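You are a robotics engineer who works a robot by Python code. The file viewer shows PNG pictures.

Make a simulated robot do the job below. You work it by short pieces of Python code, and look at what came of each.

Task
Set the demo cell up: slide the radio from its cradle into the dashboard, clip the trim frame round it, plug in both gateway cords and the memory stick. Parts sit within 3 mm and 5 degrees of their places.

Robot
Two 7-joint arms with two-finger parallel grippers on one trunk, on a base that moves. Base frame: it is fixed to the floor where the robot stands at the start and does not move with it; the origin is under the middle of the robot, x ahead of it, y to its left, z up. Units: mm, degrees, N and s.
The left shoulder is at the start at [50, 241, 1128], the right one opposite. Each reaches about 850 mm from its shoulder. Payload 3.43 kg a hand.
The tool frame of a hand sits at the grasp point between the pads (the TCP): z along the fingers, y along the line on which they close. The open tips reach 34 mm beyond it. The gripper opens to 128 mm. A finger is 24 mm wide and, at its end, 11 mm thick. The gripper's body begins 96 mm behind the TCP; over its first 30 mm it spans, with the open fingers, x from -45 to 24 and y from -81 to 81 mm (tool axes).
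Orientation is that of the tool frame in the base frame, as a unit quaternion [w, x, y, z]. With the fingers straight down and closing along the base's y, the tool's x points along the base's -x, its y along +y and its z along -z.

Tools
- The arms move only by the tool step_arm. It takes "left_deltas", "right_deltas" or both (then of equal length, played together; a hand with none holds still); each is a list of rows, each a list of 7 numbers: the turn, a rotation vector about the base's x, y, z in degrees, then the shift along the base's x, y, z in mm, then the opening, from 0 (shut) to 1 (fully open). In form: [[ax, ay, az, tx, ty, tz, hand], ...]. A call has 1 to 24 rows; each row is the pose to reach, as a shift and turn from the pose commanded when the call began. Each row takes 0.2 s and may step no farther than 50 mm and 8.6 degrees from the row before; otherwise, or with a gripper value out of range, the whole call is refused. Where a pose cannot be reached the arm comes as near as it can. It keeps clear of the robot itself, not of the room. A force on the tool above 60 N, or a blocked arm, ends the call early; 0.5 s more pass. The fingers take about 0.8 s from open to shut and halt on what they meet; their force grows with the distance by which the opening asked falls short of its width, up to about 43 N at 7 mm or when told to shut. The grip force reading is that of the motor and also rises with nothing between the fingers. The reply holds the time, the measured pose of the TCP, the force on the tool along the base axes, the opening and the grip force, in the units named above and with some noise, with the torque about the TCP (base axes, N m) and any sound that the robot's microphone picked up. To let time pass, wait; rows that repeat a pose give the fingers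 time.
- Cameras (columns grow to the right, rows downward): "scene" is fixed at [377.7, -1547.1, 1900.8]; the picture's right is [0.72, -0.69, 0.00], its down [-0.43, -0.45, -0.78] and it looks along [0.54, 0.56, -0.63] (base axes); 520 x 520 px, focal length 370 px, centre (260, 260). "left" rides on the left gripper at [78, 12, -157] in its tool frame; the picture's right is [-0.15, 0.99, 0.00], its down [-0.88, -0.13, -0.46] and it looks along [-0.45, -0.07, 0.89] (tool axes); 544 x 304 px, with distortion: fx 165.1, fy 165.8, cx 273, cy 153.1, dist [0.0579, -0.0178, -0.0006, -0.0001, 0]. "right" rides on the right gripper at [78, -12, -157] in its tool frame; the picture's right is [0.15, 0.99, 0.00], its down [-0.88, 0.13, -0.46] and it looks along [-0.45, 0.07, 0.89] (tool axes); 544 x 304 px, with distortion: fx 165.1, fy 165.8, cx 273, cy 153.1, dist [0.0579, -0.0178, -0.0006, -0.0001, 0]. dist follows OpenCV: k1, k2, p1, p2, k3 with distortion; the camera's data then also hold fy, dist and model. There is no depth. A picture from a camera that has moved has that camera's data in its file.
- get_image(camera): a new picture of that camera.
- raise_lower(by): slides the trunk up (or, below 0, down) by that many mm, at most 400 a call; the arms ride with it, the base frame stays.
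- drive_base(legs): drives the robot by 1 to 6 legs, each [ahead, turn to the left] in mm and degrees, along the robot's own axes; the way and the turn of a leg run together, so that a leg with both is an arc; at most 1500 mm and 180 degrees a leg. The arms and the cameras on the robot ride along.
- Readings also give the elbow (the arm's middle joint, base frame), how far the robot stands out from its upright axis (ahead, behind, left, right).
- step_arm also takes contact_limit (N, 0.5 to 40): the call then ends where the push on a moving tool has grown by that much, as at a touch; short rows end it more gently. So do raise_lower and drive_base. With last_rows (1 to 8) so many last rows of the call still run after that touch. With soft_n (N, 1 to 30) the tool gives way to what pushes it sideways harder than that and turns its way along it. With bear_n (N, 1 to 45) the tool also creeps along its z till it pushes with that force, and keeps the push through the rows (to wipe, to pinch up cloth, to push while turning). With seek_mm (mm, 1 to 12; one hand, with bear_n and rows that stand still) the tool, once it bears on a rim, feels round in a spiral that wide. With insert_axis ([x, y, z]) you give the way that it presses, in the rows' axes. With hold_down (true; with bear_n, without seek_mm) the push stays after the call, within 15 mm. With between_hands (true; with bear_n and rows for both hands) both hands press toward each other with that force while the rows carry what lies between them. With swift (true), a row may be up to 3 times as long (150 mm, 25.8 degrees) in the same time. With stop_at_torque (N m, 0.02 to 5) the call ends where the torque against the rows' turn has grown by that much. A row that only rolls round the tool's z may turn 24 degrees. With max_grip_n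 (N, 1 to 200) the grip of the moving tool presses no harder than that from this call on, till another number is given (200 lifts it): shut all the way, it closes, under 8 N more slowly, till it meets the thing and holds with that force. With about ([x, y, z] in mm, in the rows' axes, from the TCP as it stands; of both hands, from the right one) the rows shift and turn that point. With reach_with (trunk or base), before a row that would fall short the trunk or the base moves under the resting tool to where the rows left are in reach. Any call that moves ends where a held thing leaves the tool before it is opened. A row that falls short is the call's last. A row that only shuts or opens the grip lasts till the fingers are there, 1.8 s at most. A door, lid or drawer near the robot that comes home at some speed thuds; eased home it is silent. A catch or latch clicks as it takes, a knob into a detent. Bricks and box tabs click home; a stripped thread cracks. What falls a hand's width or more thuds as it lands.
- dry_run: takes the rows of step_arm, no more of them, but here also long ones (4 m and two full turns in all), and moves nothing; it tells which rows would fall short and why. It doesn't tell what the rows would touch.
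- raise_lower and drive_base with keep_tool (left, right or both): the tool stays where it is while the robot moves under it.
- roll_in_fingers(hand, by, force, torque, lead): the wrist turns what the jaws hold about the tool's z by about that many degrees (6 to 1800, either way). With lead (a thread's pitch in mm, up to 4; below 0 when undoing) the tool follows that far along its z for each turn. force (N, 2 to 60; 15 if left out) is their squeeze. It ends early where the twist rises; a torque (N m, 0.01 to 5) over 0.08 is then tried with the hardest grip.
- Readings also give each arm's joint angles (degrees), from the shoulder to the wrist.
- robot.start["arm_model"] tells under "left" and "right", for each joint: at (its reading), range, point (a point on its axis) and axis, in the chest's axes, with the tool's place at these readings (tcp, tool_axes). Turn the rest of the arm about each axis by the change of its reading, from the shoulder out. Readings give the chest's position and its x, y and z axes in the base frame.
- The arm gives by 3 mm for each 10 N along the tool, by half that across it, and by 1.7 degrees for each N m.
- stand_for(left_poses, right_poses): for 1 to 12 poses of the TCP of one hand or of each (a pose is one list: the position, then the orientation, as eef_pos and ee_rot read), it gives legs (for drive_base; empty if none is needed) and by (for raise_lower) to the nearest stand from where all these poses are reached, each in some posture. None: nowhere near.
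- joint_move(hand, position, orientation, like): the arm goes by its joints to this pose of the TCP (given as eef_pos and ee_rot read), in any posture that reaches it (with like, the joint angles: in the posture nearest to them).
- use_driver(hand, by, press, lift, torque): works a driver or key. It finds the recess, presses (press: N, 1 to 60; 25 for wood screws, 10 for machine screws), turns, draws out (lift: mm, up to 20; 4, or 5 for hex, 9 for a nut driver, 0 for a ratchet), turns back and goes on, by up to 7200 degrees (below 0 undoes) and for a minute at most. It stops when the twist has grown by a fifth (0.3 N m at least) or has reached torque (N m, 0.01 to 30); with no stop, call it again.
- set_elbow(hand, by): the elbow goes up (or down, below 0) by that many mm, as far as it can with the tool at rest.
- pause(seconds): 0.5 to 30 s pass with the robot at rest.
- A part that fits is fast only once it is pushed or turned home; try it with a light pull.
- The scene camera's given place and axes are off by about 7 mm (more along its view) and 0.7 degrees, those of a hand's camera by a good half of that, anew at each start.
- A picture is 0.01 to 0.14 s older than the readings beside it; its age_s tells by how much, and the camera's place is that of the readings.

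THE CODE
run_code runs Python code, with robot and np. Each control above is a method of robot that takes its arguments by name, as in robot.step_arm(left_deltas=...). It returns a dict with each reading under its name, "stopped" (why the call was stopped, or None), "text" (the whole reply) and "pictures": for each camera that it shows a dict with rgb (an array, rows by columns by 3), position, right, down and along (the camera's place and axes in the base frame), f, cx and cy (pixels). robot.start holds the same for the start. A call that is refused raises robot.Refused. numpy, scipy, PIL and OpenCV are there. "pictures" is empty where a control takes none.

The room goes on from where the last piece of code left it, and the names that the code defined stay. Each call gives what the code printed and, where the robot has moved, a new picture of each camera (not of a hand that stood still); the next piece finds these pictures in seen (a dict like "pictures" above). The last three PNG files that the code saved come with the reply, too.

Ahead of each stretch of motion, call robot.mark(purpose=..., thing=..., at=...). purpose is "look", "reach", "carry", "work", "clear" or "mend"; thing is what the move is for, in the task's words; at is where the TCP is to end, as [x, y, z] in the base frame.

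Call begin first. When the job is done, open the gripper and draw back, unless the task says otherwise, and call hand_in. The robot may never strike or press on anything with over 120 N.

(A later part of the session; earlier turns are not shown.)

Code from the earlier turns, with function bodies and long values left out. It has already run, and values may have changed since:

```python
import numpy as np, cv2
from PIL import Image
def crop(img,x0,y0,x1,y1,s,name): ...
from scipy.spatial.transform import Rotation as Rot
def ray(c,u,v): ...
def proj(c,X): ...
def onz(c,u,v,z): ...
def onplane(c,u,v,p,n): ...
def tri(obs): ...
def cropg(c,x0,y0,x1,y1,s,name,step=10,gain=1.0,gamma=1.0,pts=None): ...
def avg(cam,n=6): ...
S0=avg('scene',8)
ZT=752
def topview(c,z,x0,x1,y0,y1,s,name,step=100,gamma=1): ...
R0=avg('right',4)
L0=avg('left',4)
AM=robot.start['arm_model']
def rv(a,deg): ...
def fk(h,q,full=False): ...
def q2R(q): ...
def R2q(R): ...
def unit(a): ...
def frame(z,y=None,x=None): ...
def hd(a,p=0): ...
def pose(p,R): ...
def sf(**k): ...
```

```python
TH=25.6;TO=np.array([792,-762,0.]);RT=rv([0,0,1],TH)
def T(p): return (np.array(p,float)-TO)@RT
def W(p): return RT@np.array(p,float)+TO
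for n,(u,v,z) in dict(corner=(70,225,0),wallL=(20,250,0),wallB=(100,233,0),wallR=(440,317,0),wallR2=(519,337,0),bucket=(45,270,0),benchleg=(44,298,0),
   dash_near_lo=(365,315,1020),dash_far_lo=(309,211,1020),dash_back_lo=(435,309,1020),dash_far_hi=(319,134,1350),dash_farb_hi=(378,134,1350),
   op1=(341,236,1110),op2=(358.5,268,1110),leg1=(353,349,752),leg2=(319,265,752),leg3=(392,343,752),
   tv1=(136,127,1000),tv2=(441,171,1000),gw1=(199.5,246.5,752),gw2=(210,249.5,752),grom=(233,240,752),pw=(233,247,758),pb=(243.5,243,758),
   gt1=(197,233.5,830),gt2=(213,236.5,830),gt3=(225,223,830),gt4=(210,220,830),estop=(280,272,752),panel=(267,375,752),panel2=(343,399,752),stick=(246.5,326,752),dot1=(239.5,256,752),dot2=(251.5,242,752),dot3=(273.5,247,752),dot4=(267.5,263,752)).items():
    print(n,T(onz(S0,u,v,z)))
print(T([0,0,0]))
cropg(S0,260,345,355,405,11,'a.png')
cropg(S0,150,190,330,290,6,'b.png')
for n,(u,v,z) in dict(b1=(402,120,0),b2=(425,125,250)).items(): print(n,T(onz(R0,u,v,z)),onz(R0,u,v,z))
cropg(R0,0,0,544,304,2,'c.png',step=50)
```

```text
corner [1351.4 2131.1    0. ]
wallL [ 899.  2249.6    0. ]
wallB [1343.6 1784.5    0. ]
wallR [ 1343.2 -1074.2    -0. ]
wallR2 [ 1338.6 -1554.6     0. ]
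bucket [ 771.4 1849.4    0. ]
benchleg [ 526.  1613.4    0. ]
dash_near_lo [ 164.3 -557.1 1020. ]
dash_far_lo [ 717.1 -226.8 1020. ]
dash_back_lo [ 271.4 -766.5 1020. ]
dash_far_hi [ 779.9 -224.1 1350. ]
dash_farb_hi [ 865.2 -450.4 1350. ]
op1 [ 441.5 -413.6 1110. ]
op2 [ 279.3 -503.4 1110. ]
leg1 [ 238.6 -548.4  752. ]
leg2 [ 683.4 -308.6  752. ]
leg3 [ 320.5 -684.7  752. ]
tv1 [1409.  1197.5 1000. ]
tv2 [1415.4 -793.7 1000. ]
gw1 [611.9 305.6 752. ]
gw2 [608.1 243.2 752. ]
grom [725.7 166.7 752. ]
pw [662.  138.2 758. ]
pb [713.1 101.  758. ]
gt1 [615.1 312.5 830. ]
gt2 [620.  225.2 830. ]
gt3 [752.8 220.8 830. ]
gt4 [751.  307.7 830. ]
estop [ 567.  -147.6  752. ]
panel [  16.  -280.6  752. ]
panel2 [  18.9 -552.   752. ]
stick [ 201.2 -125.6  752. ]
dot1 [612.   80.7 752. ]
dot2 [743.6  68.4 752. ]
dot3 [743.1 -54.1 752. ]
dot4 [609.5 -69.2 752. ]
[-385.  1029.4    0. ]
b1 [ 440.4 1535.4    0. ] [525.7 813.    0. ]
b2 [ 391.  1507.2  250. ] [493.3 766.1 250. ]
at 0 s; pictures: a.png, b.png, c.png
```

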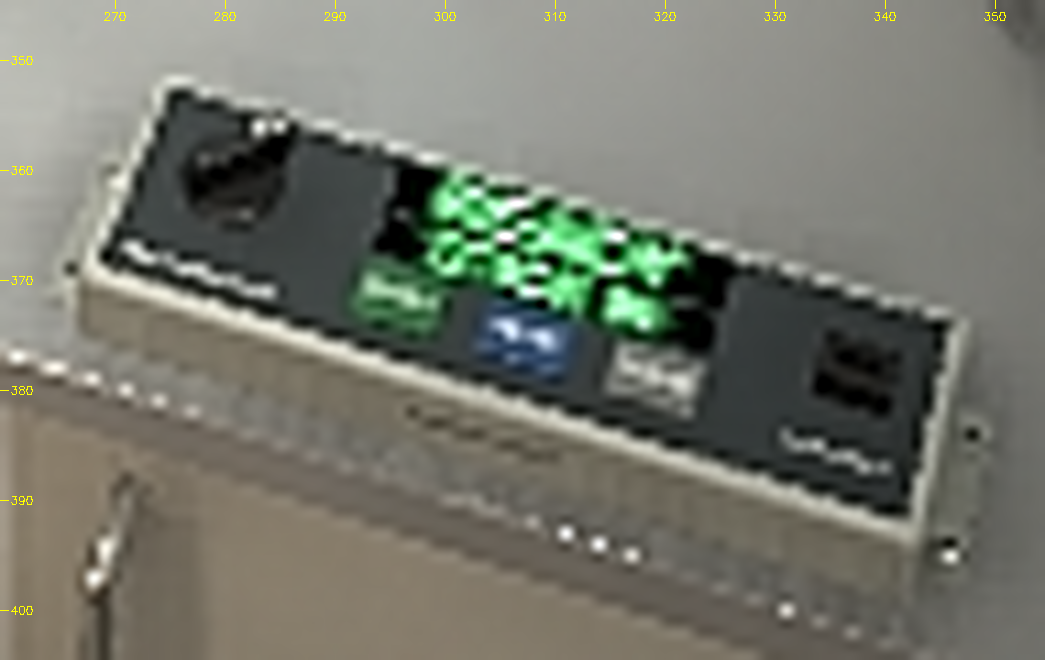

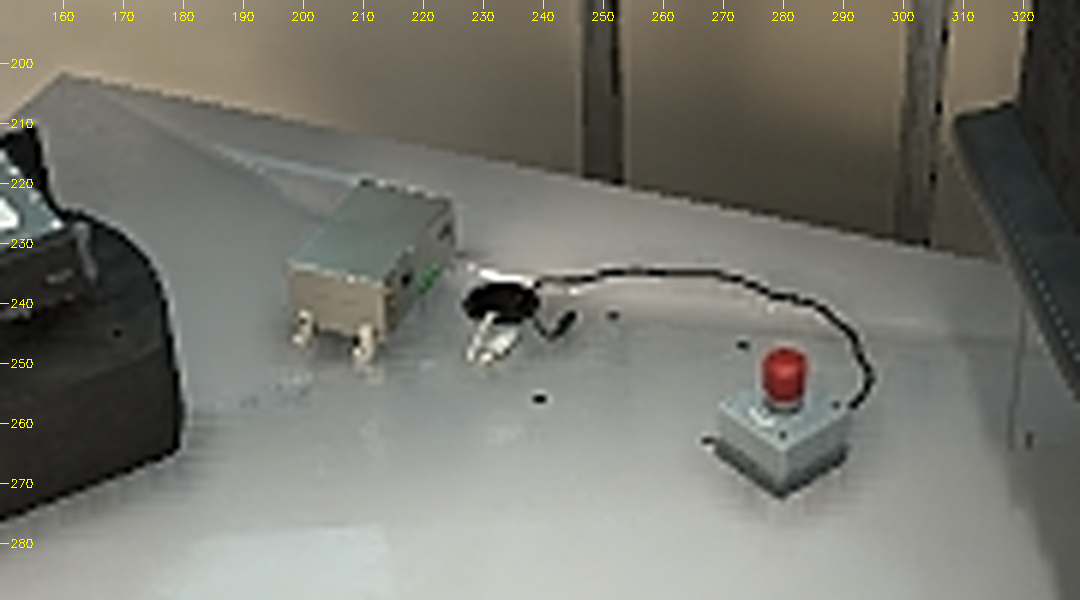

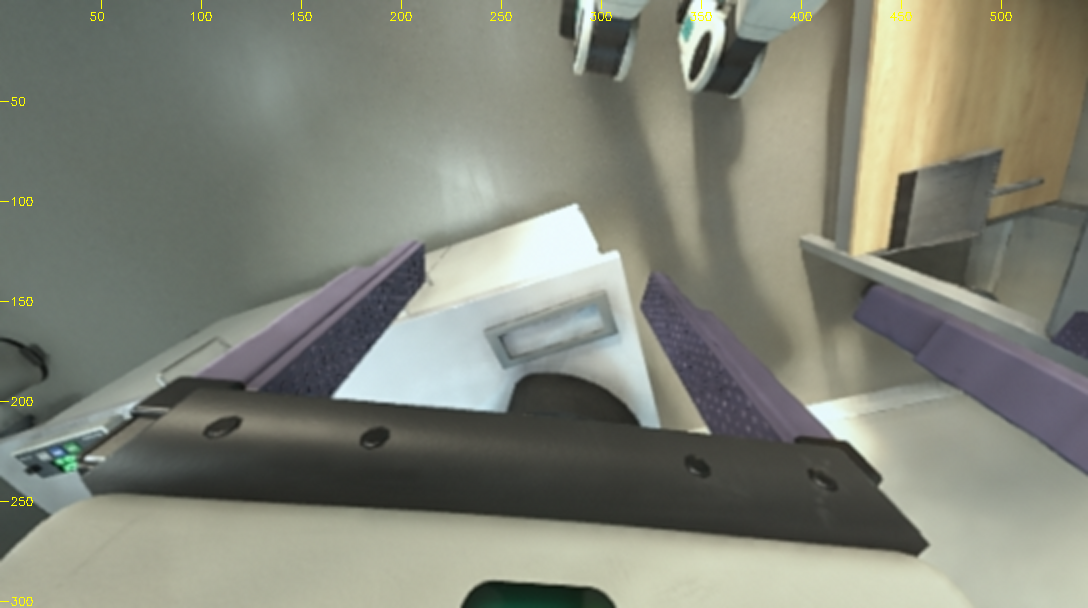

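```python
def legs_end(legs,s=None):
    x,y,h=s if s is not None else (0,0,0)
    for d,a in legs:
        if abs(a)<1e-6: x+=d*np.cos(np.radians(h));y+=d*np.sin(np.radians(h))
        else:
            r=d/np.radians(a);x+=r*(np.sin(np.radians(h+a))-np.sin(np.radians(h)));y-=r*(np.cos(np.radians(h+a))-np.cos(np.radians(h)))
        h+=a
    return x,y,h
LAST=robot.start
def sfT(h,poses):
    r=robot.stand_for(**{h+'_poses':[pose(W(p),RT@R) for p,R in poses]})
    if r['legs'] is None: return None
    x,y,a=legs_end(r['legs'],LAST['robot x, y, heading'])
    return T([x,y,0])[:2],round(a-TH,1),r['by']
import time
t=time.time()
for p in ([650,180,810],[730,180,810],[662,138,780],[713,101,780]):
    for nm,R in (('down',frame([0,0,-1],y=[1,0,0])),('tilt-v25',frame(hd(-90,-65),y=[1,0,0])),('tilt+u25',frame(hd(0,-65),y=[1,0,0])),('tilt+u50',frame(hd(0,-40),y=[1,0,0]))):
        print(p,nm,[sfT(h,[(p,R)]) for h in ('left','right')],round(time.time()-t))
```

```text
[650, 180, 810] down [None, None] 0
[650, 180, 810] tilt-v25 [None, (array([ 619.1, 1050.9]), -10.4, -100.0)] 0
[650, 180, 810] tilt+u25 [None, None] 1
[650, 180, 810] tilt+u50 [(array([-273.7,  394.7]), -85.4, -100.0), (array([-273.7,  394.7]), 64.6, -100.0)] 1
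[730, 180, 810] down [None, None] 1
[730, 180, 810] tilt-v25 [None, (array([ 619.1, 1050.9]), -10.4, -100.0)] 1
[730, 180, 810] tilt+u25 [None, None] 2
[730, 180, 810] tilt+u50 [None, None] 2
[662, 138, 780] down [None, None] 2
[662, 138, 780] tilt-v25 [None, (array([ 619.1, 1050.9]), -10.4, -100.0)] 2
[662, 138, 780] tilt+u25 [None, None] 2
[662, 138, 780] tilt+u50 [(array([-273.7,  394.7]), -85.4, -200.0), (array([-273.7,  394.7]), 64.6, -200.0)] 3
[713, 101, 780] down [None, None] 3
[713, 101, 780] tilt-v25 [None, None] 3
[713, 101, 780] tilt+u25 [None, None] 3
[713, 101, 780] tilt+u50 [None, None] 3
at 0 s; pictures: scene
```

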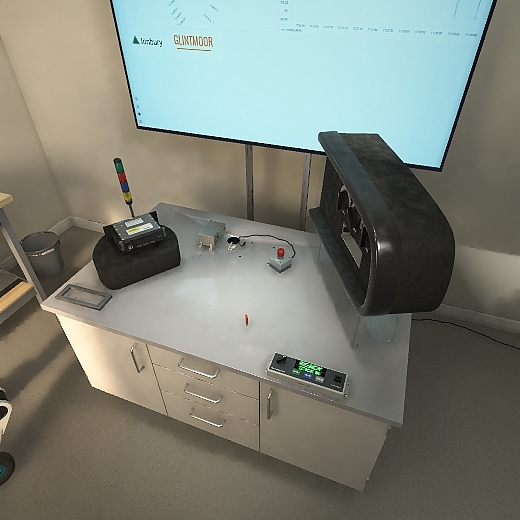

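```python
from scipy.spatial.transform import Slerp
b=onz(S0,179.5,264.5,752)
for h in (80,90,100,110,120): print(h,proj(S0,b+[0,0,h]))
print(T(b))
for z in (850,860): print(T(onz(S0,123,255.5,z)),T(onz(S0,169,245,z)),T(onz(S0,109,265,z)))
for z in (920,940): 
    a=onz(S0,122.5,240,z);print(z,T(a),T(onz(S0,160.5,227,z)),proj(S0,a-[0,0,50]),proj(S0,[a[0],a[1],855]))
CUR={h:dict(p=np.array(LAST[h+'_eef_pos'],float),R=q2R(LAST[h+'_ee_rot']),g=1.0) for h in ('left','right')}
def rows_from(h,wps,p0=None,R0_=None):
    p0=CUR[h]['p'] if p0 is None else p0;R0_=CUR[h]['R'] if R0_ is None else R0_
    return [[*map(float,Rot.from_matrix(R@R0_.T).as_rotvec(degrees=True)),*map(float,np.array(p)-p0),float(g)] for p,R,g in wps]
def virt(stand,p,R,dz=0):
    # pose in cabinet axes at a would-be stand -> same pose relative to the robot as it stands now
    Rs=rv([0,0,1],stand[2]);x,y,a=LAST['robot x, y, heading'];Rn=rv([0,0,1],a)
    return Rn@Rs.T@(np.array(p,float)-[stand[0],stand[1],dz])+[x,y,0],Rn@Rs.T@R
def dry(h,stand,wps,dz=0):
    w=[(*virt(stand,p,R,dz),1.0) for p,R in wps]
    return robot.dry_run(**{h+'_deltas':rows_from(h,w)})
def radio_path(s):
    F=lambda a:frame(hd(a),y=[0,0,s]);g=np.array([391,462,905.]);d=np.array([360,-458,1135.])
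    return [(g-200*hd(55)+[0,0,40],F(55)),(g,F(55)),(g-150*hd(55)+[0,0,40],F(55)),([330,50,1040],F(0)),(d-220*hd(-61),F(-61)),(d,F(-61))]
for st in ((-290,-100,-45),(-290,0,-60),(-290,-200,-20),(-300,0,-85)):
    for s in (1,-1):
        r=dry('left',st,radio_path(s));print(st,s,r['text'])
print(r.keys())
```

```text
80 [177.2 251.5]
90 [176.9 249.8]
100 [176.6 248.1]
110 [176.3 246.4]
120 [176.  244.7]
[447.4 327.8 752. ]
[313.6 530.4 850. ] [458.3 375.9 850. ] [234.7 546.2 850. ]
[303.8 520.4 860. ] [447.1 367.3 860. ] [225.7 535.9 860. ]
920 [338.9 532.5 920. ] [490.2 429.5 920. ] [125.  248.8] [125.8 251.4]
940 [317.5 510.9 940. ] [465.7 409.9 940. ] [125.1 249. ] [126.8 255.1]
(-290, -100, -45) 1 left hand would fall short: row 1, 2, 3, 4, 5, 6 (row 1: joint 4, 6 at its end (1 is at the shoulder); short by 343.0 mm and 44.0 degrees; another posture of the arm reaches the last pose; with reach_with the robot looks for a place from which the rows are in reach)
(-290, -100, -45) -1 left hand would fall short: row 1, 2, 3, 4, 5, 6 (row 1: joint 6, 7 at its end (1 is at the shoulder); short by 454.0 mm and 111.0 degrees; another posture of the arm reaches the last pose; with reach_with the robot looks for a place from which the rows are in reach)
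(-290, 0, -60) 1 left hand would fall short: row 1, 2, 3, 4, 5, 6 (row 1: joint 4, 6 at its end (1 is at the shoulder); short by 367.0 mm and 48.0 degrees; another posture of the arm reaches the last pose; with reach_with the robot looks for a place from which the rows are in reach)
(-290, 0, -60) -1 left hand would fall short: row 1, 2, 3, 4, 5, 6 (row 1: joint 6, 7 at its end (1 is at the shoulder); short by 417.0 mm and 95.0 degrees; another posture of the arm reaches the last pose; with reach_with the robot looks for a place from which the rows are in reach)
(-290, -200, -20) 1 left hand would fall short: row 1, 2, 3, 4, 5, 6 (row 1: joint 3, 6 at its end (1 is at the shoulder); short by 196.0 mm and 28.0 degrees; another posture of the arm reaches the last pose; with reach_with the robot looks for a place from which the rows are in reach)
(-290, -200, -20) -1 left hand would fall short: row 1, 2, 3, 4, 5 (row 1: joint 4 at its end (1 is at the shoulder); short by 445.0 mm and 117.0 degrees; another posture of the arm reaches the last pose; with reach_with the robot looks for a place from which the rows are in reach)
(-300, 0, -85) 1 left hand would fall short: row 1, 2, 3, 4, 5, 6 (row 1: the arm would meet the robot's body; short by 571.0 mm and 68.0 degrees; another posture of the arm reaches the last pose; with reach_with the robot looks for a place from which the rows are in reach)
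(-300, 0, -85) -1 left hand would fall short: row 1, 2, 3, 4, 5, 6 (row 1: the arm would meet the robot's body; short by 620.0 mm and 106.0 degrees; another posture of the arm reaches the last pose; with reach_with the robot looks for a place from which the rows are in reach)
dict_keys(['stopped', 'text', 'left hand would fall short', 'pictures'])
at 0 s; pictures: scene
```

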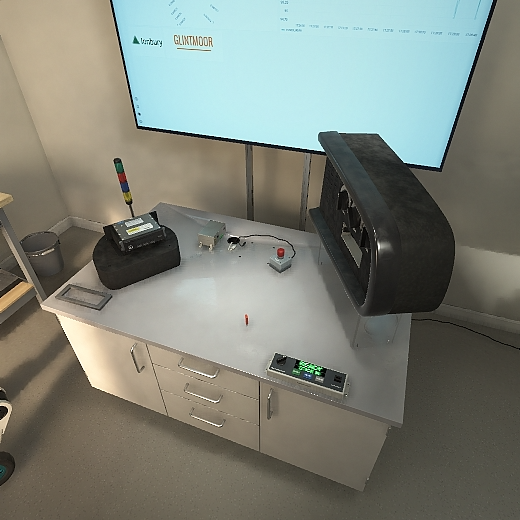

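```python
LIM=np.array(AM['left']['range']);R00=np.diag([-1.,1,-1])
def wrap(a): return (a+180)%360-180
def ik_all(h,p,R,n=72):
    s=1 if h=='left' else -1
    S=np.array([50,241.2*s,0.]);w=np.array(p)-236*R[:,2]-S;d=np.linalg.norm(w)
    a=np.hypot(20,310);b=np.hypot(20,300)
    c=(d*d-a*a-b*b)/(2*a*b)
    if abs(c)>1: return np.zeros((0,7)),np.zeros((0,3))
    q4=np.degrees(np.arccos(c)+np.arctan2(20,310)+np.arctan2(20,300))
    R4=rv([0,-1,0],q4);e0=np.array([20,0,-310.]);w0=e0+R4@[-20,0,-300]
    ax=np.cross(w0,w);Ra=Rot.from_rotvec(unit(ax)*np.arctan2(np.linalg.norm(ax),w0@w)).as_matrix()
    Rs=Rot.from_rotvec(np.outer(np.arange(n)*2*np.pi/n,w/d)).as_matrix()@Ra
    E=Rs@e0+S
    e=Rot.from_matrix(Rs).as_euler('YXZ',degrees=True)
    Rw=np.transpose(Rs@R4,(0,2,1))@(R@R00.T)
    f=Rot.from_matrix(Rw).as_euler('ZYZ',degrees=True)
    Q=[];EE=[]
    for e_ in (e,np.stack([e[:,0]+180,180-e[:,1],e[:,2]+180],1)):
        for f_ in (f,np.stack([f[:,0]+180,-f[:,1],f[:,2]+180],1)):
            Q.append(wrap(np.stack([-e_[:,0],s*e_[:,1],s*e_[:,2],np.full(n,q4),s*f_[:,0],-f_[:,1],s*f_[:,2]],1)));EE.append(E)
    Q=np.concatenate(Q);EE=np.concatenate(EE);ok=marg(Q)>0
    return Q[ok],EE[ok]
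def marg(Q): return np.minimum(Q-LIM[:,0],LIM[:,1]-Q).min(-1)
def chest(stand,p,R,zc=1128.):
    Rs=rv([0,0,1],stand[2]);return Rs.T@(np.array(p,float)-[stand[0],stand[1],zc]),Rs.T@R
def dens(wps,dp=30,da=6):
    out=[wps[0]]
    for (p0,R0_),(p1,R1) in zip(wps[:-1],wps[1:]):
        p0=np.array(p0,float);p1=np.array(p1,float);r=Rot.from_matrix(R1@R0_.T).as_rotvec()
        n=int(max(1,np.ceil(np.linalg.norm(p1-p0)/dp),np.ceil(np.degrees(np.linalg.norm(r))/da)))
        out+=[(p0+(p1-p0)*k/n,Rot.from_rotvec(r*k/n).as_matrix()@R0_) for k in range(1,n+1)]
    return out
def best_path(h,stand,wps,zc=1128.,q0=None,jump=25,zmin=880):
    D=dens(wps);sol=[];val=None;back=[]
    for i,(p,R) in enumerate(D):
        Q,E=ik_all(h,*chest(stand,p,R,zc))
        k=(np.hypot(E[:,0],E[:,1])>230)&(E[:,2]+zc>zmin);Q=Q[k];E=E[k]
        if len(Q)==0: return -100+i/len(D),None
        m=marg(Q)
        if val is None:
            val=m.copy()
            if q0 is not None: val[np.abs(Q-q0).max(1)>jump]=-50
        else:
            dd=np.abs(Q[:,None]-sol[-1][0][None]).max(2)
            V=np.where(dd<jump,val[None]-dd*1e-3,-50);back.append(V.argmax(1));val=np.minimum(V.max(1),m)
        sol.append((Q,E))
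    j=val.argmax();v=val[j];out=[]
    for i in range(len(D)-1,-1,-1):
        out.append(np.r_[sol[i][0][j],sol[i][1][j]])
        if i: j=back[i-1][j]
    return v,np.array(out[::-1])
import warnings;warnings.filterwarnings('ignore')
for h in ('left','right'):
    Q,E=ik_all(h,*fk(h,AM[h]['at']),n=360);print(Q[np.abs(Q-AM[h]['at']).max(1).argmin()])
t=time.time();res=[]
for h in ('left','right'):
  for a in (-60,-40,-20,0,20,40):
    for v in range(-400,401,100):
        for s in (1,-1):
            for zc in (1128,):
                m,_=best_path(h,(-290,v,a),radio_path(s),zc)
                if m>0: res.append((round(m,1),h,a,v,s,zc))
print(time.time()-t)
for r in sorted(res)[::-1]: print(r)
```

```text
[119.2  19.8 -80.4  94.3 -60.  105.8 -98.7]
[-22.6 139.3  49.3 103.4 136.8 -92.2  45.3]
1.7932991981506348
(np.float64(21.6), 'right', 0, 300, 1, 1128)
(np.float64(21.6), 'right', 0, 300, -1, 1128)
(np.float64(16.4), 'left', 0, -200, 1, 1128)
(np.float64(14.5), 'right', 20, 400, 1, 1128)
(np.float64(14.5), 'right', 20, 400, -1, 1128)
(np.float64(14.4), 'left', 0, -200, -1, 1128)
(np.float64(12.0), 'right', 40, 400, 1, 1128)
(np.float64(12.0), 'right', 40, 400, -1, 1128)
(np.float64(9.7), 'right', 20, 100, 1, 1128)
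(np.float64(9.7), 'right', 20, 100, -1, 1128)
(np.float64(9.3), 'left', -20, -300, 1, 1128)
(np.float64(9.3), 'left', -20, -300, -1, 1128)
(np.float64(7.4), 'left', -20, -100, 1, 1128)
(np.float64(6.3), 'right', 20, 300, 1, 1128)
(np.float64(6.3), 'right', 20, 300, -1, 1128)
(np.float64(5.1), 'right', 20, 200, 1, 1128)
(np.float64(5.1), 'right', 20, 200, -1, 1128)
(np.float64(4.7), 'left', -20, -200, 1, 1128)
(np.float64(3.5), 'left', -20, -200, -1, 1128)
(np.float64(3.2), 'left', -40, -300, 1, 1128)
(np.float64(3.2), 'left', -40, -300, -1, 1128)
at 0 s; pictures: none, as the robot has not moved
```

```python
def frame_path(s,s2):
    F=lambda a:frame(hd(a),y=[0,0,s]);d=np.array([360,-458,1135.])-30*hd(-61)
    Rf=frame([0,0,-1],y=[s2,0,0])
    return [([95,596,788],Rf),([95,596,900],Rf),([300,150,1030],F(0)),(d-100*hd(-61),F(-61)),(d,F(-61))]
for a in (10,20,30,40):
    for v in (260,300,340,380):
        st=(-300,v,a)
        print(st,[round(float(best_path('right',st,radio_path(s),jump=35)[0])) for s in (1,-1)],[round(float(best_path('right',st,frame_path(s,s),jump=35)[0])) for s in (1,-1)])
for s in (1,-1):
    m,Q=best_path('right',(-300,320,20),radio_path(s),jump=35);print(m);print(Q[::4].round())
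```

```text
(-300, 260, 10) [15, 15] [-100, -100]
(-300, 300, 10) [15, 15] [-100, -100]
(-300, 340, 10) [17, 17] [-100, -100]
(-300, 380, 10) [19, 19] [-50, 7]
(-300, 260, 20) [7, 7] [-100, -100]
(-300, 300, 20) [8, 8] [-50, 3]
(-300, 340, 20) [11, 11] [-50, 2]
(-300, 380, 20) [14, 14] [-100, -100]
(-300, 260, 30) [1, 1] [-99, -99]
(-300, 300, 30) [3, 3] [-100, -100]
(-300, 340, 30) [7, 7] [-100, -100]
(-300, 380, 30) [11, 11] [-100, -100]
(-300, 260, 40) [-99, -99] [-100, -100]
(-300, 300, 40) [1, 1] [-100, -100]
(-300, 340, 40) [5, 5] [-100, -100]
(-300, 380, 40) [10, 10] [-100, -100]
9.392616655036457
[[  -2.   43.   -7.  115.   93.  -17.   42.   60. -451. -229.]
 [  20.   33.  -26.   96.   84.  -14.   45.  159. -403. -241.]
 [  28.   23.  -27.   82.   89.  -16.   35.  203. -354. -246.]
 [  18.   45.  -29.  104.   79.   -8.   59.  138. -452. -211.]
 [  -1.   52.  -11.  120.    4.  -14.  136.   67. -482. -195.]
 [ -12.   41.   11.  129.    5.  -30.  127.   22. -447. -231.]
 [ -11.   39.   20.  132.   -3.  -46.  132.   22. -441. -236.]
 [ -10.   37.   29.  134.  -10.  -61.  132.   25. -434. -243.]
 [  -7.   42.   35.  130.  -17.  -74.  134.   39. -456. -224.]
 [  -3.   51.   38.  117.  -24.  -83.  137.   55. -488. -188.]
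 [  10.   52.   39.   93.  -24.  -63.  133.   96. -492. -177.]
 [  24.   66.   22.   59.  -22.  -45.  145.  116. -528. -100.]]
9.39517422447607
[[  44.   74.  -74.  115.  -90.  -22.   67.  127. -533.  -73.]
 [  57.   53.  -83.   96.  -81.  -20.   60.  221. -476. -109.]
 [  51.   40.  -71.   82.  -93.  -12.   66.  248. -427. -151.]
 [  29.   54.  -47.  104.  -74.   -4.   41.  157. -482. -164.]
 [   7.   64.  -25.  120.  -35.  -18.    4.   85. -516. -141.]
 [   0.   85.  -25.  129.  -36.  -45.   22.   68. -549.  -35.]
 [  20.   98.  -45.  132.  -24.  -62.   26.   54. -550.   30.]
 [  62.  103.  -78.  134.  -12.  -74.   16.    8. -548.   27.]
 [  59.  108.  -70.  130.   -1.  -84.   14.  -11. -542.   45.]
 [  49.  110.  -58.  117.    9.  -91.   12.  -10. -538.   67.]
 [  35.  107.  -49.   93.    9.  -71.   14.   16. -541.   72.]
 [  42.   90.  -40.   59.    0.  -50.   -2.   71. -551.   -1.]]
at 0 s; pictures: none, as the robot has not moved
```

```python
from scipy.optimize import fsolve,least_squares
def standT():
    x,y,a=LAST['robot x, y, heading'];t=T([x,y,0]);return (t[0],t[1],a-TH)
def sync(r,hands=('left','right')):
    global LAST
    LAST=r
    for h in hands:
        CUR[h]['p']=np.array(r[h+'_eef_pos'],float);CUR[h]['R']=q2R(r[h+'_ee_rot'])
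goal=(-300,335,20)
def mk(x): return [[100,x[0]],[x[1],0],[220,goal[2]-standT()[2]-x[0]]]
x=fsolve(lambda x:np.array(legs_end(mk(x),standT())[:2])-goal[:2],[-75,500]);legs=[[float(a),float(b)] for a,b in mk(x)]
print(legs,[np.round(legs_end(legs[:k],standT())) for k in (1,2,3)])
tcp=W(np.array([goal[0],goal[1],0])+rv([0,0,1],goal[2])@[378,-230,1140])
robot.mark(purpose='reach',thing='radio',at=[float(a) for a in tcp])
r=robot.drive_base(legs=legs);sync(r);print(r['text'],standT())
```

```text
[[100.0, -75.31297657869209], [503.23948395497996, 0.0], [220.0, 120.71297657869209]] [array([-345.,  947., -101.]), array([-438.,  453., -101.]), array([-300.,  335.,   20.])]
time_s: 11.3
left_eef_pos: [597.6, -326.9, 1132.0]
left_ee_rot: [0.001, -0.36, 0.933, -0.001]
left_contact_force: [-0.1, 0.2, 0.4]
left_wrist_torque: [0.01, -0.02, 0.0]
left_width: 127.6
left_gripper_force: 0.0
left_joint angles: [119.3, 19.8, -80.4, 94.4, -59.9, 105.7, -98.7]
left_elbow: [364.9, -160.5, 1277.7]
right_eef_pos: [788.0, -528.1, 1140.5]
right_ee_rot: [0.001, -0.358, 0.934, -0.001]
right_contact_force: [-0.4, 0.0, 0.2]
right_wrist_torque: [0.02, 0.0, -0.01]
right_width: 127.8
right_gripper_force: 0.0
right_joint angles: [-22.5, 139.4, 49.2, 103.3, 136.9, -92.2, 45.3]
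right_elbow: [760.5, -828.5, 1346.6]
trunk travel left (down, up): [-299.0, 102.0]
robot x, y, heading: [358.1, -607.6, 42.3]
stands out: [424.0, 280.0, 388.0, 506.0]
chest position: [356.0, -609.7, 1129.2]
chest axes: [[0.7422, 0.6701, 0.0005], [-0.6701, 0.7422, 0.0], [-0.0004, -0.0004, 1.0]]
cut short: leg 3 (np.float64(-324.5910935921528), np.float64(326.72494848212966), 16.699999999999996)
at 11 s; pictures: scene, right, left
```

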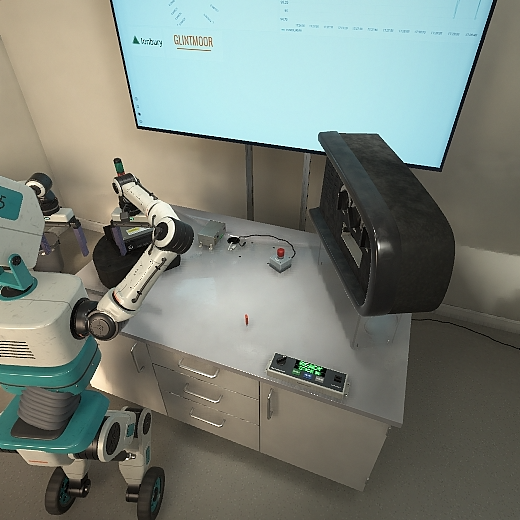

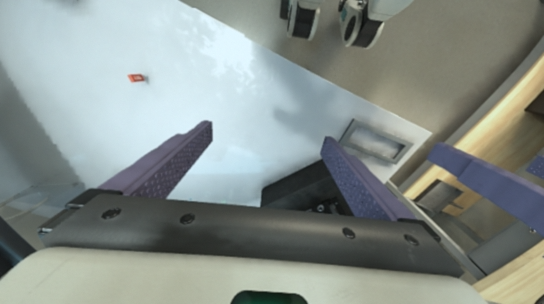

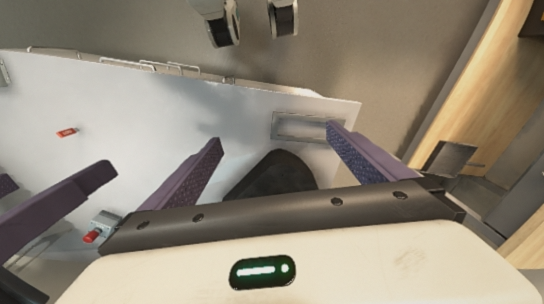

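```python
print(r['stopped'],[k for k in r.keys()])
R1=avg('right',5);L1=avg('left',5);S1=avg('scene',3)
cropg(R1,240,100,440,230,5,'a.png',gamma=.7)
cropg(L1,210,80,380,210,6,'b.png')
cropg(R1,110,55,170,100,16,'c.png')
print(tri([(S0,41,304.5),(R0,309,126.5),(L0,237.5,131.5),(R1,432,133),(L1,362,102)]))
for c,p in ((R1,(182,0)),(R1,(432,133)),(L1,(362,102)),(L1,(0,50))): print(T(onz(c,*p,752)))
```

```text
None ['stopped', 'text', 'time_s', 'left_eef_pos', 'left_ee_rot', 'left_contact_force', 'left_wrist_torque', 'left_width', 'left_gripper_force', 'left_joint angles', 'left_elbow', 'right_eef_pos', 'right_ee_rot', 'right_contact_force', 'right_wrist_torque', 'right_width', 'right_gripper_force', 'right_joint angles', 'right_elbow', 'trunk travel left (down, up)', 'robot x, y, heading', 'stands out', 'chest position', 'chest axes', 'cut short', 'pictures']
(array([461.6, -90.7, 754.3]), [8.0, 5.2, 5.1, 7.5, 3.0])
[ -8.3 -82.7 752. ]
[-15.5 749.7 752. ]
[ -7.1 752.7 752. ]
[   2.1 -281.6  752. ]
at 11 s; pictures: a.png, b.png, c.png
```

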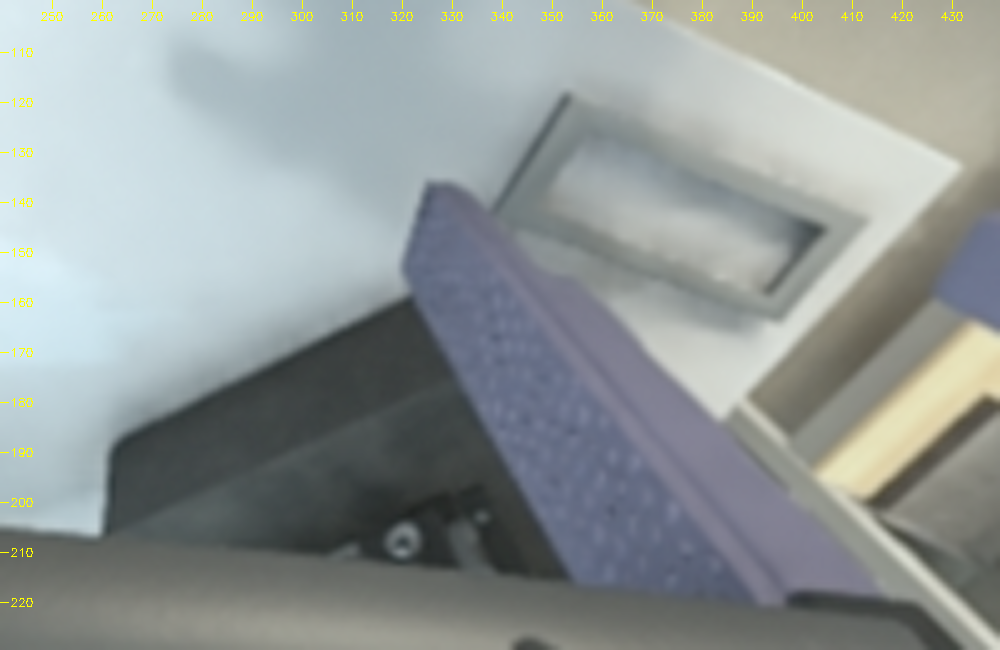

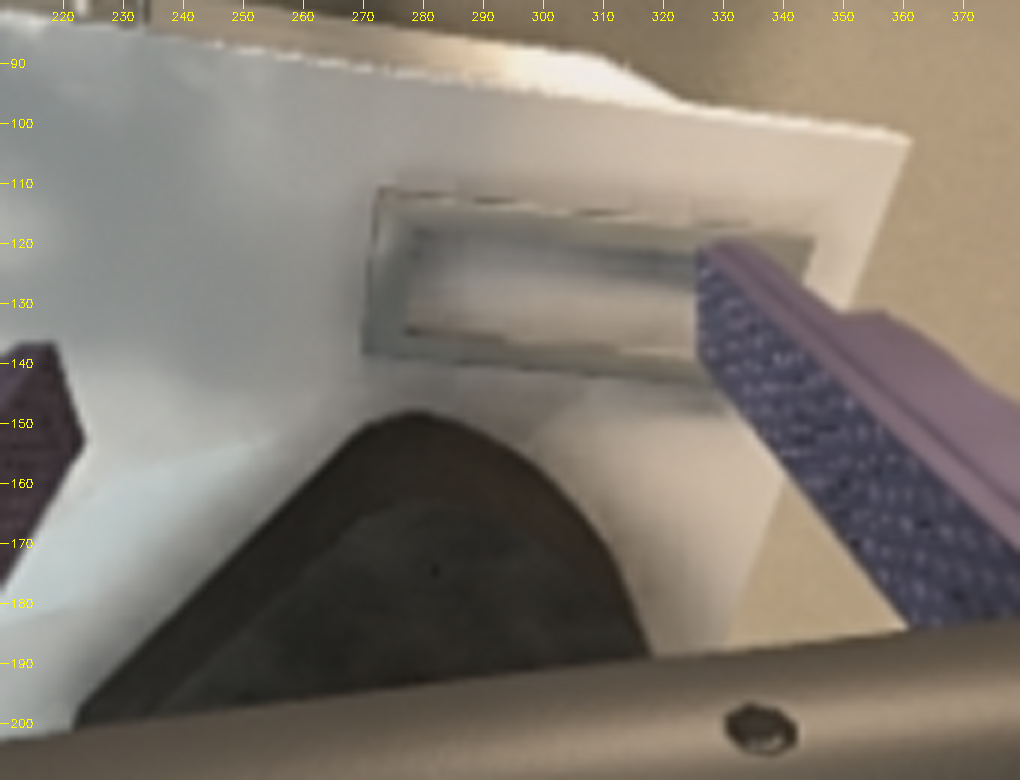

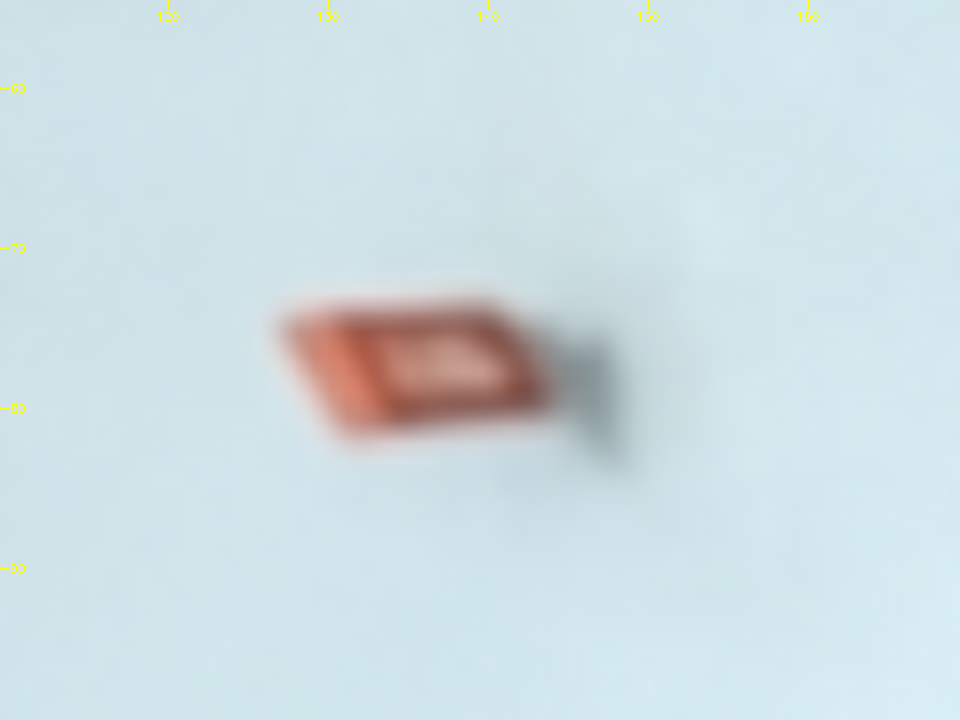

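```python
def triT(obs):
    X,e=tri(obs);return T(X),e
print('knob',triT([(S0,130,246.7),(R1,320.2,207.7)]))
print('pedscrew',triT([(S0,109,265),(L1,282,174.3)]))
print('ped corner',triT([(S0,179.5,264.5),(R1,262,188),(L1,222,197)]))
print('f1',triT([(S0,55.5,297),(R0,302,145),(L0,237,149.5),(R1,413,143.3),(L1,345.3,119)]))
print('f2',triT([(S0,69,284),(R0,308.5,166),(L0,253,167),(R1,396,163.7)]))
print('f3',triT([(S0,112,295.5),(R0,252,184),(L0,209,196.5),(L1,269.7,138.5)]))
print('f4',triT([(S0,99,308.5),(R0,241.5,165),(R1,353.7,118),(L1,272.5,110.8)]))
print('stick',triT([(S0,246,315.7),(R1,130.7,78),(L1,58,134.5)]),triT([(S0,246.5,325.7),(R1,147,79),(L1,76.5,130.5)]))
ST=standT()
for s in (1,-1):
    print(dry('right',ST,radio_path(s))['text'])
    m,Q=best_path('right',ST,radio_path(s),jump=35);print(m);print(Q[::4].round())
    wp=[(T(CUR['right']['p']),RT.T@CUR['right']['R'])]+radio_path(s)
    m,Q=best_path('right',ST,wp,q0=np.array(LAST['right_joint angles']),jump=35);print(m)
    if Q is not None: print(Q[::4].round())
cropg(S1,0,140,220,360,4.5,'a.png')
```

```text
knob (array([305.7, 466.2, 923.2]), [0.8, 0.8])
pedscrew (array([223.5, 535.2, 860.3]), [1.5, 1.5])
ped corner (array([441.1, 322.8, 755.7]), [2.1, 1.9, 2.1])
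f1 (array([ 44.1, 710. , 766.5]), [5.4, 3.0, 1.2, 6.3, 4.7])
f2 (array([129.8, 713.5, 768.9]), [4.9, 1.0, 3.1, 7.3])
f3 (array([145.4, 484.1, 767.8]), [2.6, 1.2, 0.7, 1.2])
f4 (array([ 51.6, 477.6, 771.3]), [4.1, 0.7, 6.3, 3.6])
stick (array([ 201.6, -130. ,  819.7]), [5.9, 8.3, 5.0]) (array([ 205.9, -130.3,  762.9]), [9.9, 5.8, 5.9])
right hand would fall short: row 1, 2, 3, 4, 5 (row 1: joint 1, 5 at its end (1 is at the shoulder); short by 62.0 mm and 22.0 degrees; another posture of the arm reaches the last pose; with reach_with the robot looks for a place from which the rows are in reach)
16.736035393278414
[[  22.   60.  -40.  107.   19.    6.  130.  127. -502. -150.]
 [  42.   42.  -57.   87.   26.    5.  120.  220. -436. -172.]
 [  49.   31.  -60.   72.   16.    8.  130.  262. -387. -174.]
 [  37.   49.  -52.   96.   27.    3.  121.  191. -464. -164.]
 [  11.   50.  -20.  112.   18.  -12.  123.  108. -475. -197.]
 [  -1.   46.    0.  122.    4.  -29.  133.   66. -463. -217.]
 [  -1.   40.   12.  124.   -2.  -44.  131.   66. -443. -235.]
 [  -0.   38.   20.  127.  -11.  -60.  132.   68. -438. -239.]
 [   3.   43.   24.  122.  -19.  -73.  135.   82. -460. -218.]
 [   9.   52.   25.  109.  -26.  -81.  139.   98. -490. -180.]
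 [  16.   61.   20.   84.  -21.  -65.  146.  108. -516. -133.]
 [  50.   64.   -4.   45.  -26.  -41.  152.  168. -519.  -72.]]
-50.0
[[ 168.   33. -145.  104.  146.  -85.   37.  124. -400.  257.]
 [ 161.   51. -144.  111.  136.  -67.   47.  130. -476.  187.]
 [ 151.   68. -142.  118.  124.  -45.   54.  126. -524.  103.]
 [ 126.   76. -135.  119.  122.  -15.   47.  129. -539.   40.]
 [ 102.  -23.  135.  111.  -26. -112.  -51.  337. -134.   49.]
 [  99.  -23.  144.   93.  -17.  -96.  -51.  340. -133.   29.]
 [  91.  -21.  146.   64.  -15.  -74.  -50.  343. -139.  -10.]
 [ 100.  -23.  145.   91.  -17.  -94.  -50.  339. -131.   32.]
 [ 104.  -22.  142.  109.  -14. -103.  -50.  337. -137.   57.]
 [ 109.  -20.  139.  120.   -4.  -98.  -45.  334. -145.   81.]
 [ 110.  -21.  131.  124.    5.  -86.  -38.  331. -142.   88.]
 [ 110.  -22.  123.  127.   11.  -71.  -33.  330. -142.   90.]
 [  35.   -5.   47.  124.  -14.  -52.   70.  241. -228. -245.]
 [  20.   31.   31.  113.  -33.  -69.  118.  156. -411. -238.]
 [  69.    8.   69.   91.  -37.  -26.   61.  337. -303. -102.]
 [  49.   46.   33.   57.  -42.  -37.  124.  218. -470. -125.]]
right hand would fall short: row 2, 3 (row 2: joint 1, 2 at its end (1 is at the shoulder); short by 185.0 mm and 0.0 degrees; another posture of the arm reaches the last pose; with reach_with the robot looks for a place from which the rows are in reach)
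16.736035393278414
[[  22.   60.  -40.  107.   19.    6.  -50.  127. -502. -150.]
 [  42.   42.  -57.   87.   26.    5.  -60.  220. -436. -172.]
 [  49.   31.  -60.   72.   16.    8.  -50.  262. -387. -174.]
 [  37.   49.  -52.   96.   27.    3.  -59.  191. -464. -164.]
 [  14.   54.  -25.  112.   -0.  -11.  -36.  112. -487. -180.]
 [  -1.   46.    0.  122.    4.  -29.  -47.   66. -463. -217.]
 [  -1.   40.   12.  124.   -2.  -44.  -49.   66. -443. -235.]
 [  -0.   38.   20.  127.  -11.  -60.  -48.   68. -438. -239.]
 [   3.   43.   24.  122.  -19.  -73.  -45.   82. -460. -218.]
 [   9.   52.   25.  109.  -26.  -81.  -41.   98. -490. -180.]
 [  16.   61.   20.   84.  -21.  -65.  -34.  108. -516. -133.]
 [  50.   64.   -4.   45.  -26.  -41.  -28.  168. -519.  -72.]]
-50.0
[[ 138.   49. -103.  104.  126. -105.   57.  200. -461.  160.]
 [ 140.   49. -107.  116.  111.  -94.   48.  194. -464.  161.]
 [ 135.   53. -107.  130.   89.  -85.   42.  196. -478.  139.]
 [ 121.   60. -105.  140.   59.  -79.   35.  200. -500.   83.]
 [ 100.   69. -104.  142.   24.  -64.   23.  179. -523.   18.]
 [  72.   74.  -92.  132.  -11.  -39.   19.  150. -533.  -34.]
 [ 104.  -22.  142.  113.  -20. -109.  131.  337. -136.   57.]
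 [  99.  -23.  144.   93.  -17.  -96.  129.  340. -133.   29.]
 [  91.  -21.  146.   64.  -15.  -74.  130.  343. -139.  -10.]
 [ 100.  -23.  145.   91.  -17.  -94.  130.  339. -131.   32.]
 [ 104.  -22.  142.  109.  -14. -103.  130.  337. -137.   57.]
 [ 109.  -20.  139.  120.   -4.  -98.  135.  334. -145.   81.]
 [ 110.  -21.  131.  124.    5.  -86.  142.  331. -142.   88.]
 [ 110.  -22.  123.  127.   11.  -71.  147.  330. -142.   90.]
 [  35.   -5.   47.  124.  -14.  -52. -110.  241. -228. -245.]
 [  20.   31.   31.  113.  -33.  -69.  -62.  156. -411. -238.]
 [  69.    8.   69.   91.  -37.  -26. -119.  337. -303. -102.]
 [  49.   46.   33.   57.  -42.  -37.  -56.  218. -470. -125.]]
at 11 s; pictures: scene, a.png
```

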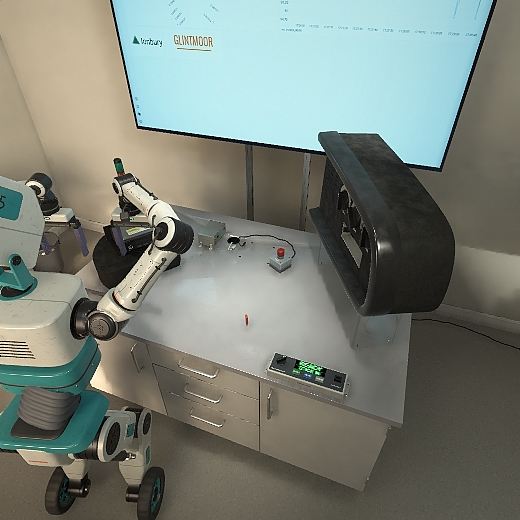

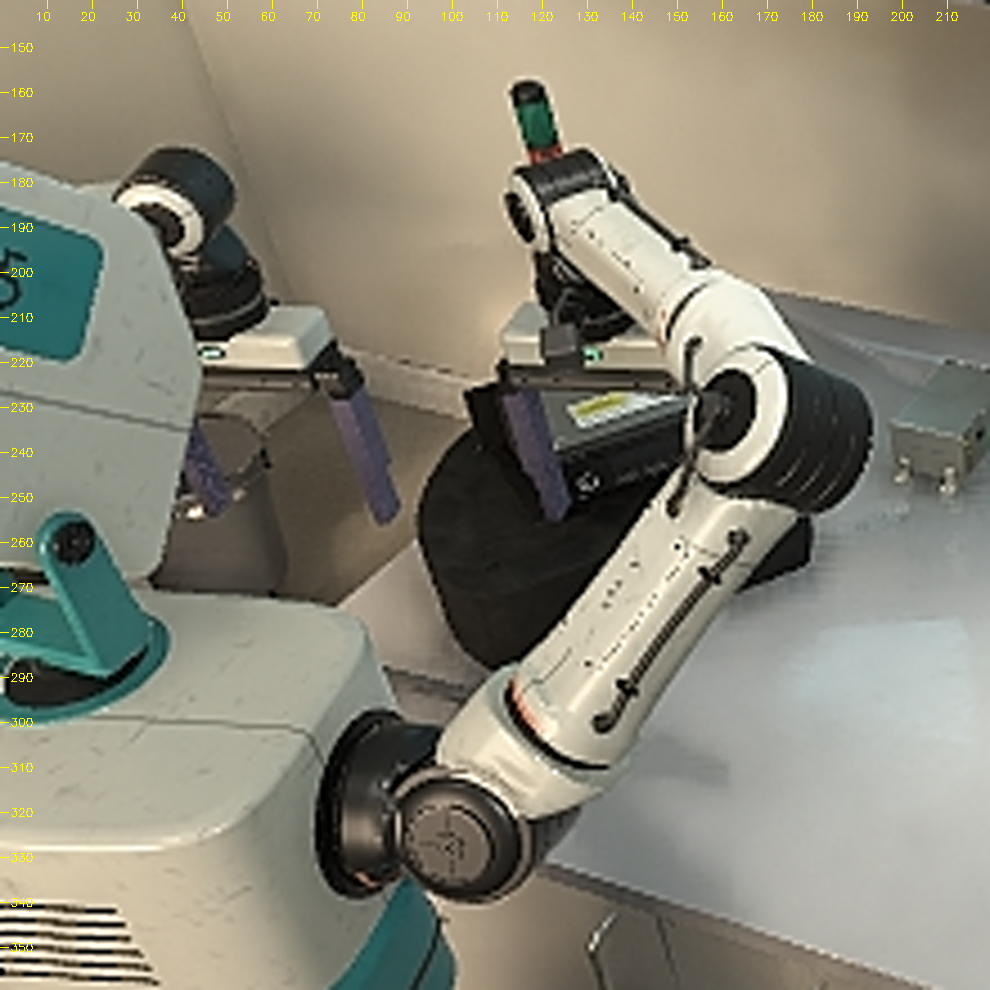

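```python
def chestW():
    return np.array(LAST['chest position'],float),np.array(LAST['chest axes'],float).T
def fkT(h,q):
    c,Rc=chestW();p,R,pts,_=fk(h,q,True)
    return T(Rc@p+c),RT.T@Rc@R,T(Rc@pts[3]+c),T(Rc@pts[5]+c)
def ikT(h,p,R,n=180):
    c,Rc=chestW();return ik_all(h,Rc.T@(W(p)-c),Rc.T@RT@R,n)
def FH(a,p=0): return frame(hd(a,p),y=[0,0,-1])
g=np.array([374,445,928.]);pre=g-140*hd(55.4)+[0,0,12]
Q,E=ikT('right',pre,FH(55.4));q0=np.array(LAST['right_joint angles'])
for q in Q[marg(Q)>20][::3]: print(q.round(),fkT('right',q)[2])
qg=Q[np.abs(Q-[22,50,-40,100,19,6,-50]).sum(1).argmin()];print(qg)
for t in np.linspace(0,1,9):
    p,R,e,w=fkT('right',q0+(qg-q0)*t);print(p,R[:,2],e,w)
print(fkT('left',LAST['left_joint angles']))
print(T(onz(L1,279,148,755)))
```

```text
[  12.    8.    8.  101.   74.  -50. -147.] [-116.9   88.5  833.9]
[  13.    4.   11.  101.   72.  -55. -149.] [-119.3  111.7  832.5]
[  14.   -1.   15.  101.   69.  -59. -151.] [-120.6  135.   833.2]
[  87.   57. -122.  101.  -84.  -35.   77.] [  35.2  -79.5 1108.7]
[  79.   59. -112.  101.  -87.  -30.   76.] [  25.9  -88.2 1089.1]
[  71.   60. -100.  101.  -90.  -25.   76.] [  16.   -94.5 1068.9]
[ 61.  61. -88. 101. -95. -21.  76.] [   5.8  -98.5 1048.3]
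[  52.   60.  -77.  101. -100.  -16.   78.] [  -4.7 -100.  1027.5]
[  44.   58.  -66.  101. -109.  -11.   83.] [ -15.3  -99.1 1006.8]
[  36.   56.  -55.  101. -126.   -7.   97.] [-26.  -95.8 986.3]
[  19.   44.  -28.  101.  105.  -13. -147.] [-63.6 -63.7 917. ]
[  17.   39.  -22.  101.   98.  -18. -144.] [-72.9 -49.9 900.6]
[  15.   35.  -17.  101.   93.  -22. -142.] [-81.7 -34.3 885.7]
[  13.   31.  -12.  101.   89.  -27. -142.] [-89.7 -16.9 872.3]
[  12.   26.   -8.  101.   86.  -32. -142.] [-97.    2.  860.7]
[  12.   22.   -4.  101.   83.  -36. -143.] [-103.4   22.2  851. ]
[  12.   17.   -0.  101.   80.  -41. -144.] [-108.9   43.5  843.2]
[  12.   13.    4.  101.   77.  -46. -146.] [-113.4   65.7  837.5]
[  12.    8.    8.  101. -106.   50.   33.] [-116.9   88.5  833.9]
[  13.    4.   11.  101. -108.   55.   31.] [-119.3  111.7  832.5]
[  14.   -1.   15.  101. -111.   59.   29.] [-120.6  135.   833.2]
[  87.   57. -122.  101.   96.   35. -103.] [  35.2  -79.5 1108.7]
[  79.   59. -112.  101.   93.   30. -104.] [  25.9  -88.2 1089.1]
[  71.   60. -100.  101.   90.   25. -104.] [  16.   -94.5 1068.9]
[  61.   61.  -88.  101.   85.   21. -104.] [   5.8  -98.5 1048.3]
[  52.   60.  -77.  101.   80.   16. -102.] [  -4.7 -100.  1027.5]
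[ 44.  58. -66. 101.  71.  11. -97.] [ -15.3  -99.1 1006.8]
[ 36.  56. -55. 101.  54.   7. -83.] [-26.  -95.8 986.3]
[ 30.  53. -46. 101.   9.   4. -42.] [-36.6 -90.1 966.3]
[ 25.  50. -39. 101. -45.   6.   9.] [-47. -82. 947.]
[ 21.  46. -32. 101. -67.  10.  28.] [-57.1 -71.7 928.6]
[ 18.  42. -26. 101. -78.  14.  34.] [-66.8 -59.3 911.4]
[ 16.  38. -20. 101. -84.  19.  37.] [-75.9 -44.9 895.5]
[ 14.  34. -15. 101. -88.  24.  38.] [-84.4 -28.6 881. ]
[ 13.  29. -11. 101. -92.  29.  38.] [-92.2 -10.7 868.3]
[ 12.  25.  -7. 101. -95.  33.  37.] [-99.2   8.6 857.3]
[ 12.  20.  -3. 101. -98.  38.  36.] [-105.4   29.2  848.2]
[  12.   16.    1.  101. -101.   43.   35.] [-110.5   50.9  841.1]
[  12.   11.    5.  101. -104.   47.   34.] [-114.7   73.3  836.1]
[ 30.2  53.3 -46.5 101.3   9.4   4.4 -42. ]
[  98.4  213.1 1141. ] [ 0. -0. -1.] [ -55.7  -43.7 1350.9] [  98.3  213.2 1377. ]
[ 195.4  144.5 1136.6] [ 0.3  0.1 -1. ] [ -76.6  -96.1 1320.2] [ 127.7  120.6 1361.5]
[ 269.1   65.4 1123.2] [ 0.5  0.1 -0.8] [ -93.8 -138.2 1276.9] [ 145.7   37.8 1322.5]
[ 319.9    1.1 1093.5] [ 0.7  0.1 -0.7] [-104.5 -167.3 1224. ] [ 156.8  -23.5 1262.3]
[ 354.3  -26.6 1049.9] [ 0.8  0.1 -0.6] [-106.8 -181.7 1165.4] [ 164.8  -54.6 1187.7]
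[ 376.5   -4.1 1002.2] [ 0.9  0.2 -0.5] [-100.2 -180.5 1106. ] [ 171.3  -51.2 1108.7]
[382.8  71.4 962.8] [ 0.9  0.4 -0.3] [ -85.  -164.  1050.2] [ 175.2  -13.9 1035.9]
[360.5 190.3 941.5] [ 0.8  0.6 -0.2] [ -62.9 -133.2 1002.5] [173.2  51.5 978.1]
[294.6 329.8 940.1] [0.6 0.8 0. ] [-36.6 -90.1 966.3] [160.5 135.5 940.1]
(array([  13.2,  475.6, 1133.7]), array([[-1. , -0.3,  0. ],
       [-0.3,  1. , -0. ],
       [-0. , -0. , -1. ]]), array([-124.6,  727.3, 1278.3]), array([  12.9,  476. , 1369.7]))
[182.9 523.  755. ]
at 11 s; pictures: none, as the robot has not moved
```

```python
def L3(p): return [float(a) for a in p]
def mark(purpose,thing,pT): robot.mark(purpose=purpose,thing=thing,at=L3(W(pT)))
def show(r,h='right'):
    R=RT.T@q2R(r[h+'_ee_rot'])
    print('t',r['time_s'],'stop',r['stopped'],'| T pos',T(r[h+'_eef_pos']),'z',np.round(R[:,2],3).tolist(),'y',np.round(R[:,1],3).tolist(),'\n  F(T)',np.array(r[h+'_contact_force'])@RT,'M(T)',np.round(np.array(r[h+'_wrist_torque'])@RT,2).tolist(),'w',r[h+'_width'],'gf',r[h+'_gripper_force'],'q',r[h+'_joint angles'],'chest z',r['chest position'][2])
    std={'stopped','text','time_s','trunk travel left (down, up)','robot x, y, heading','stands out','chest position','chest axes','pictures'}
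    for k in r:
        if k not in std and not any(k==a+b for a in('left_','right_') for b in ('eef_pos','ee_rot','contact_force','wrist_torque','width','gripper_force','joint angles','elbow')): print('  *',k,r[k])
mark('reach','radio',g)
r=robot.joint_move(hand='right',position=L3(W(pre)),orientation=R2q(RT@FH(55.4)),like=L3(qg));sync(r);show(r)
```

```text
t 15.6 stop None | T pos [294.2 330.1 939.5] z [0.569, 0.822, 0.0] y [0.0, 0.0, -1.0] 
  F(T) [-0.   0.2  0. ] M(T) [0.02, 0.02, 0.05] w 127.8 gf 0.1 q [30.3, 53.4, -46.4, 101.5, 10.2, 4.1, -42.7] chest z 1129.2
at 16 s; pictures: scene, right
```

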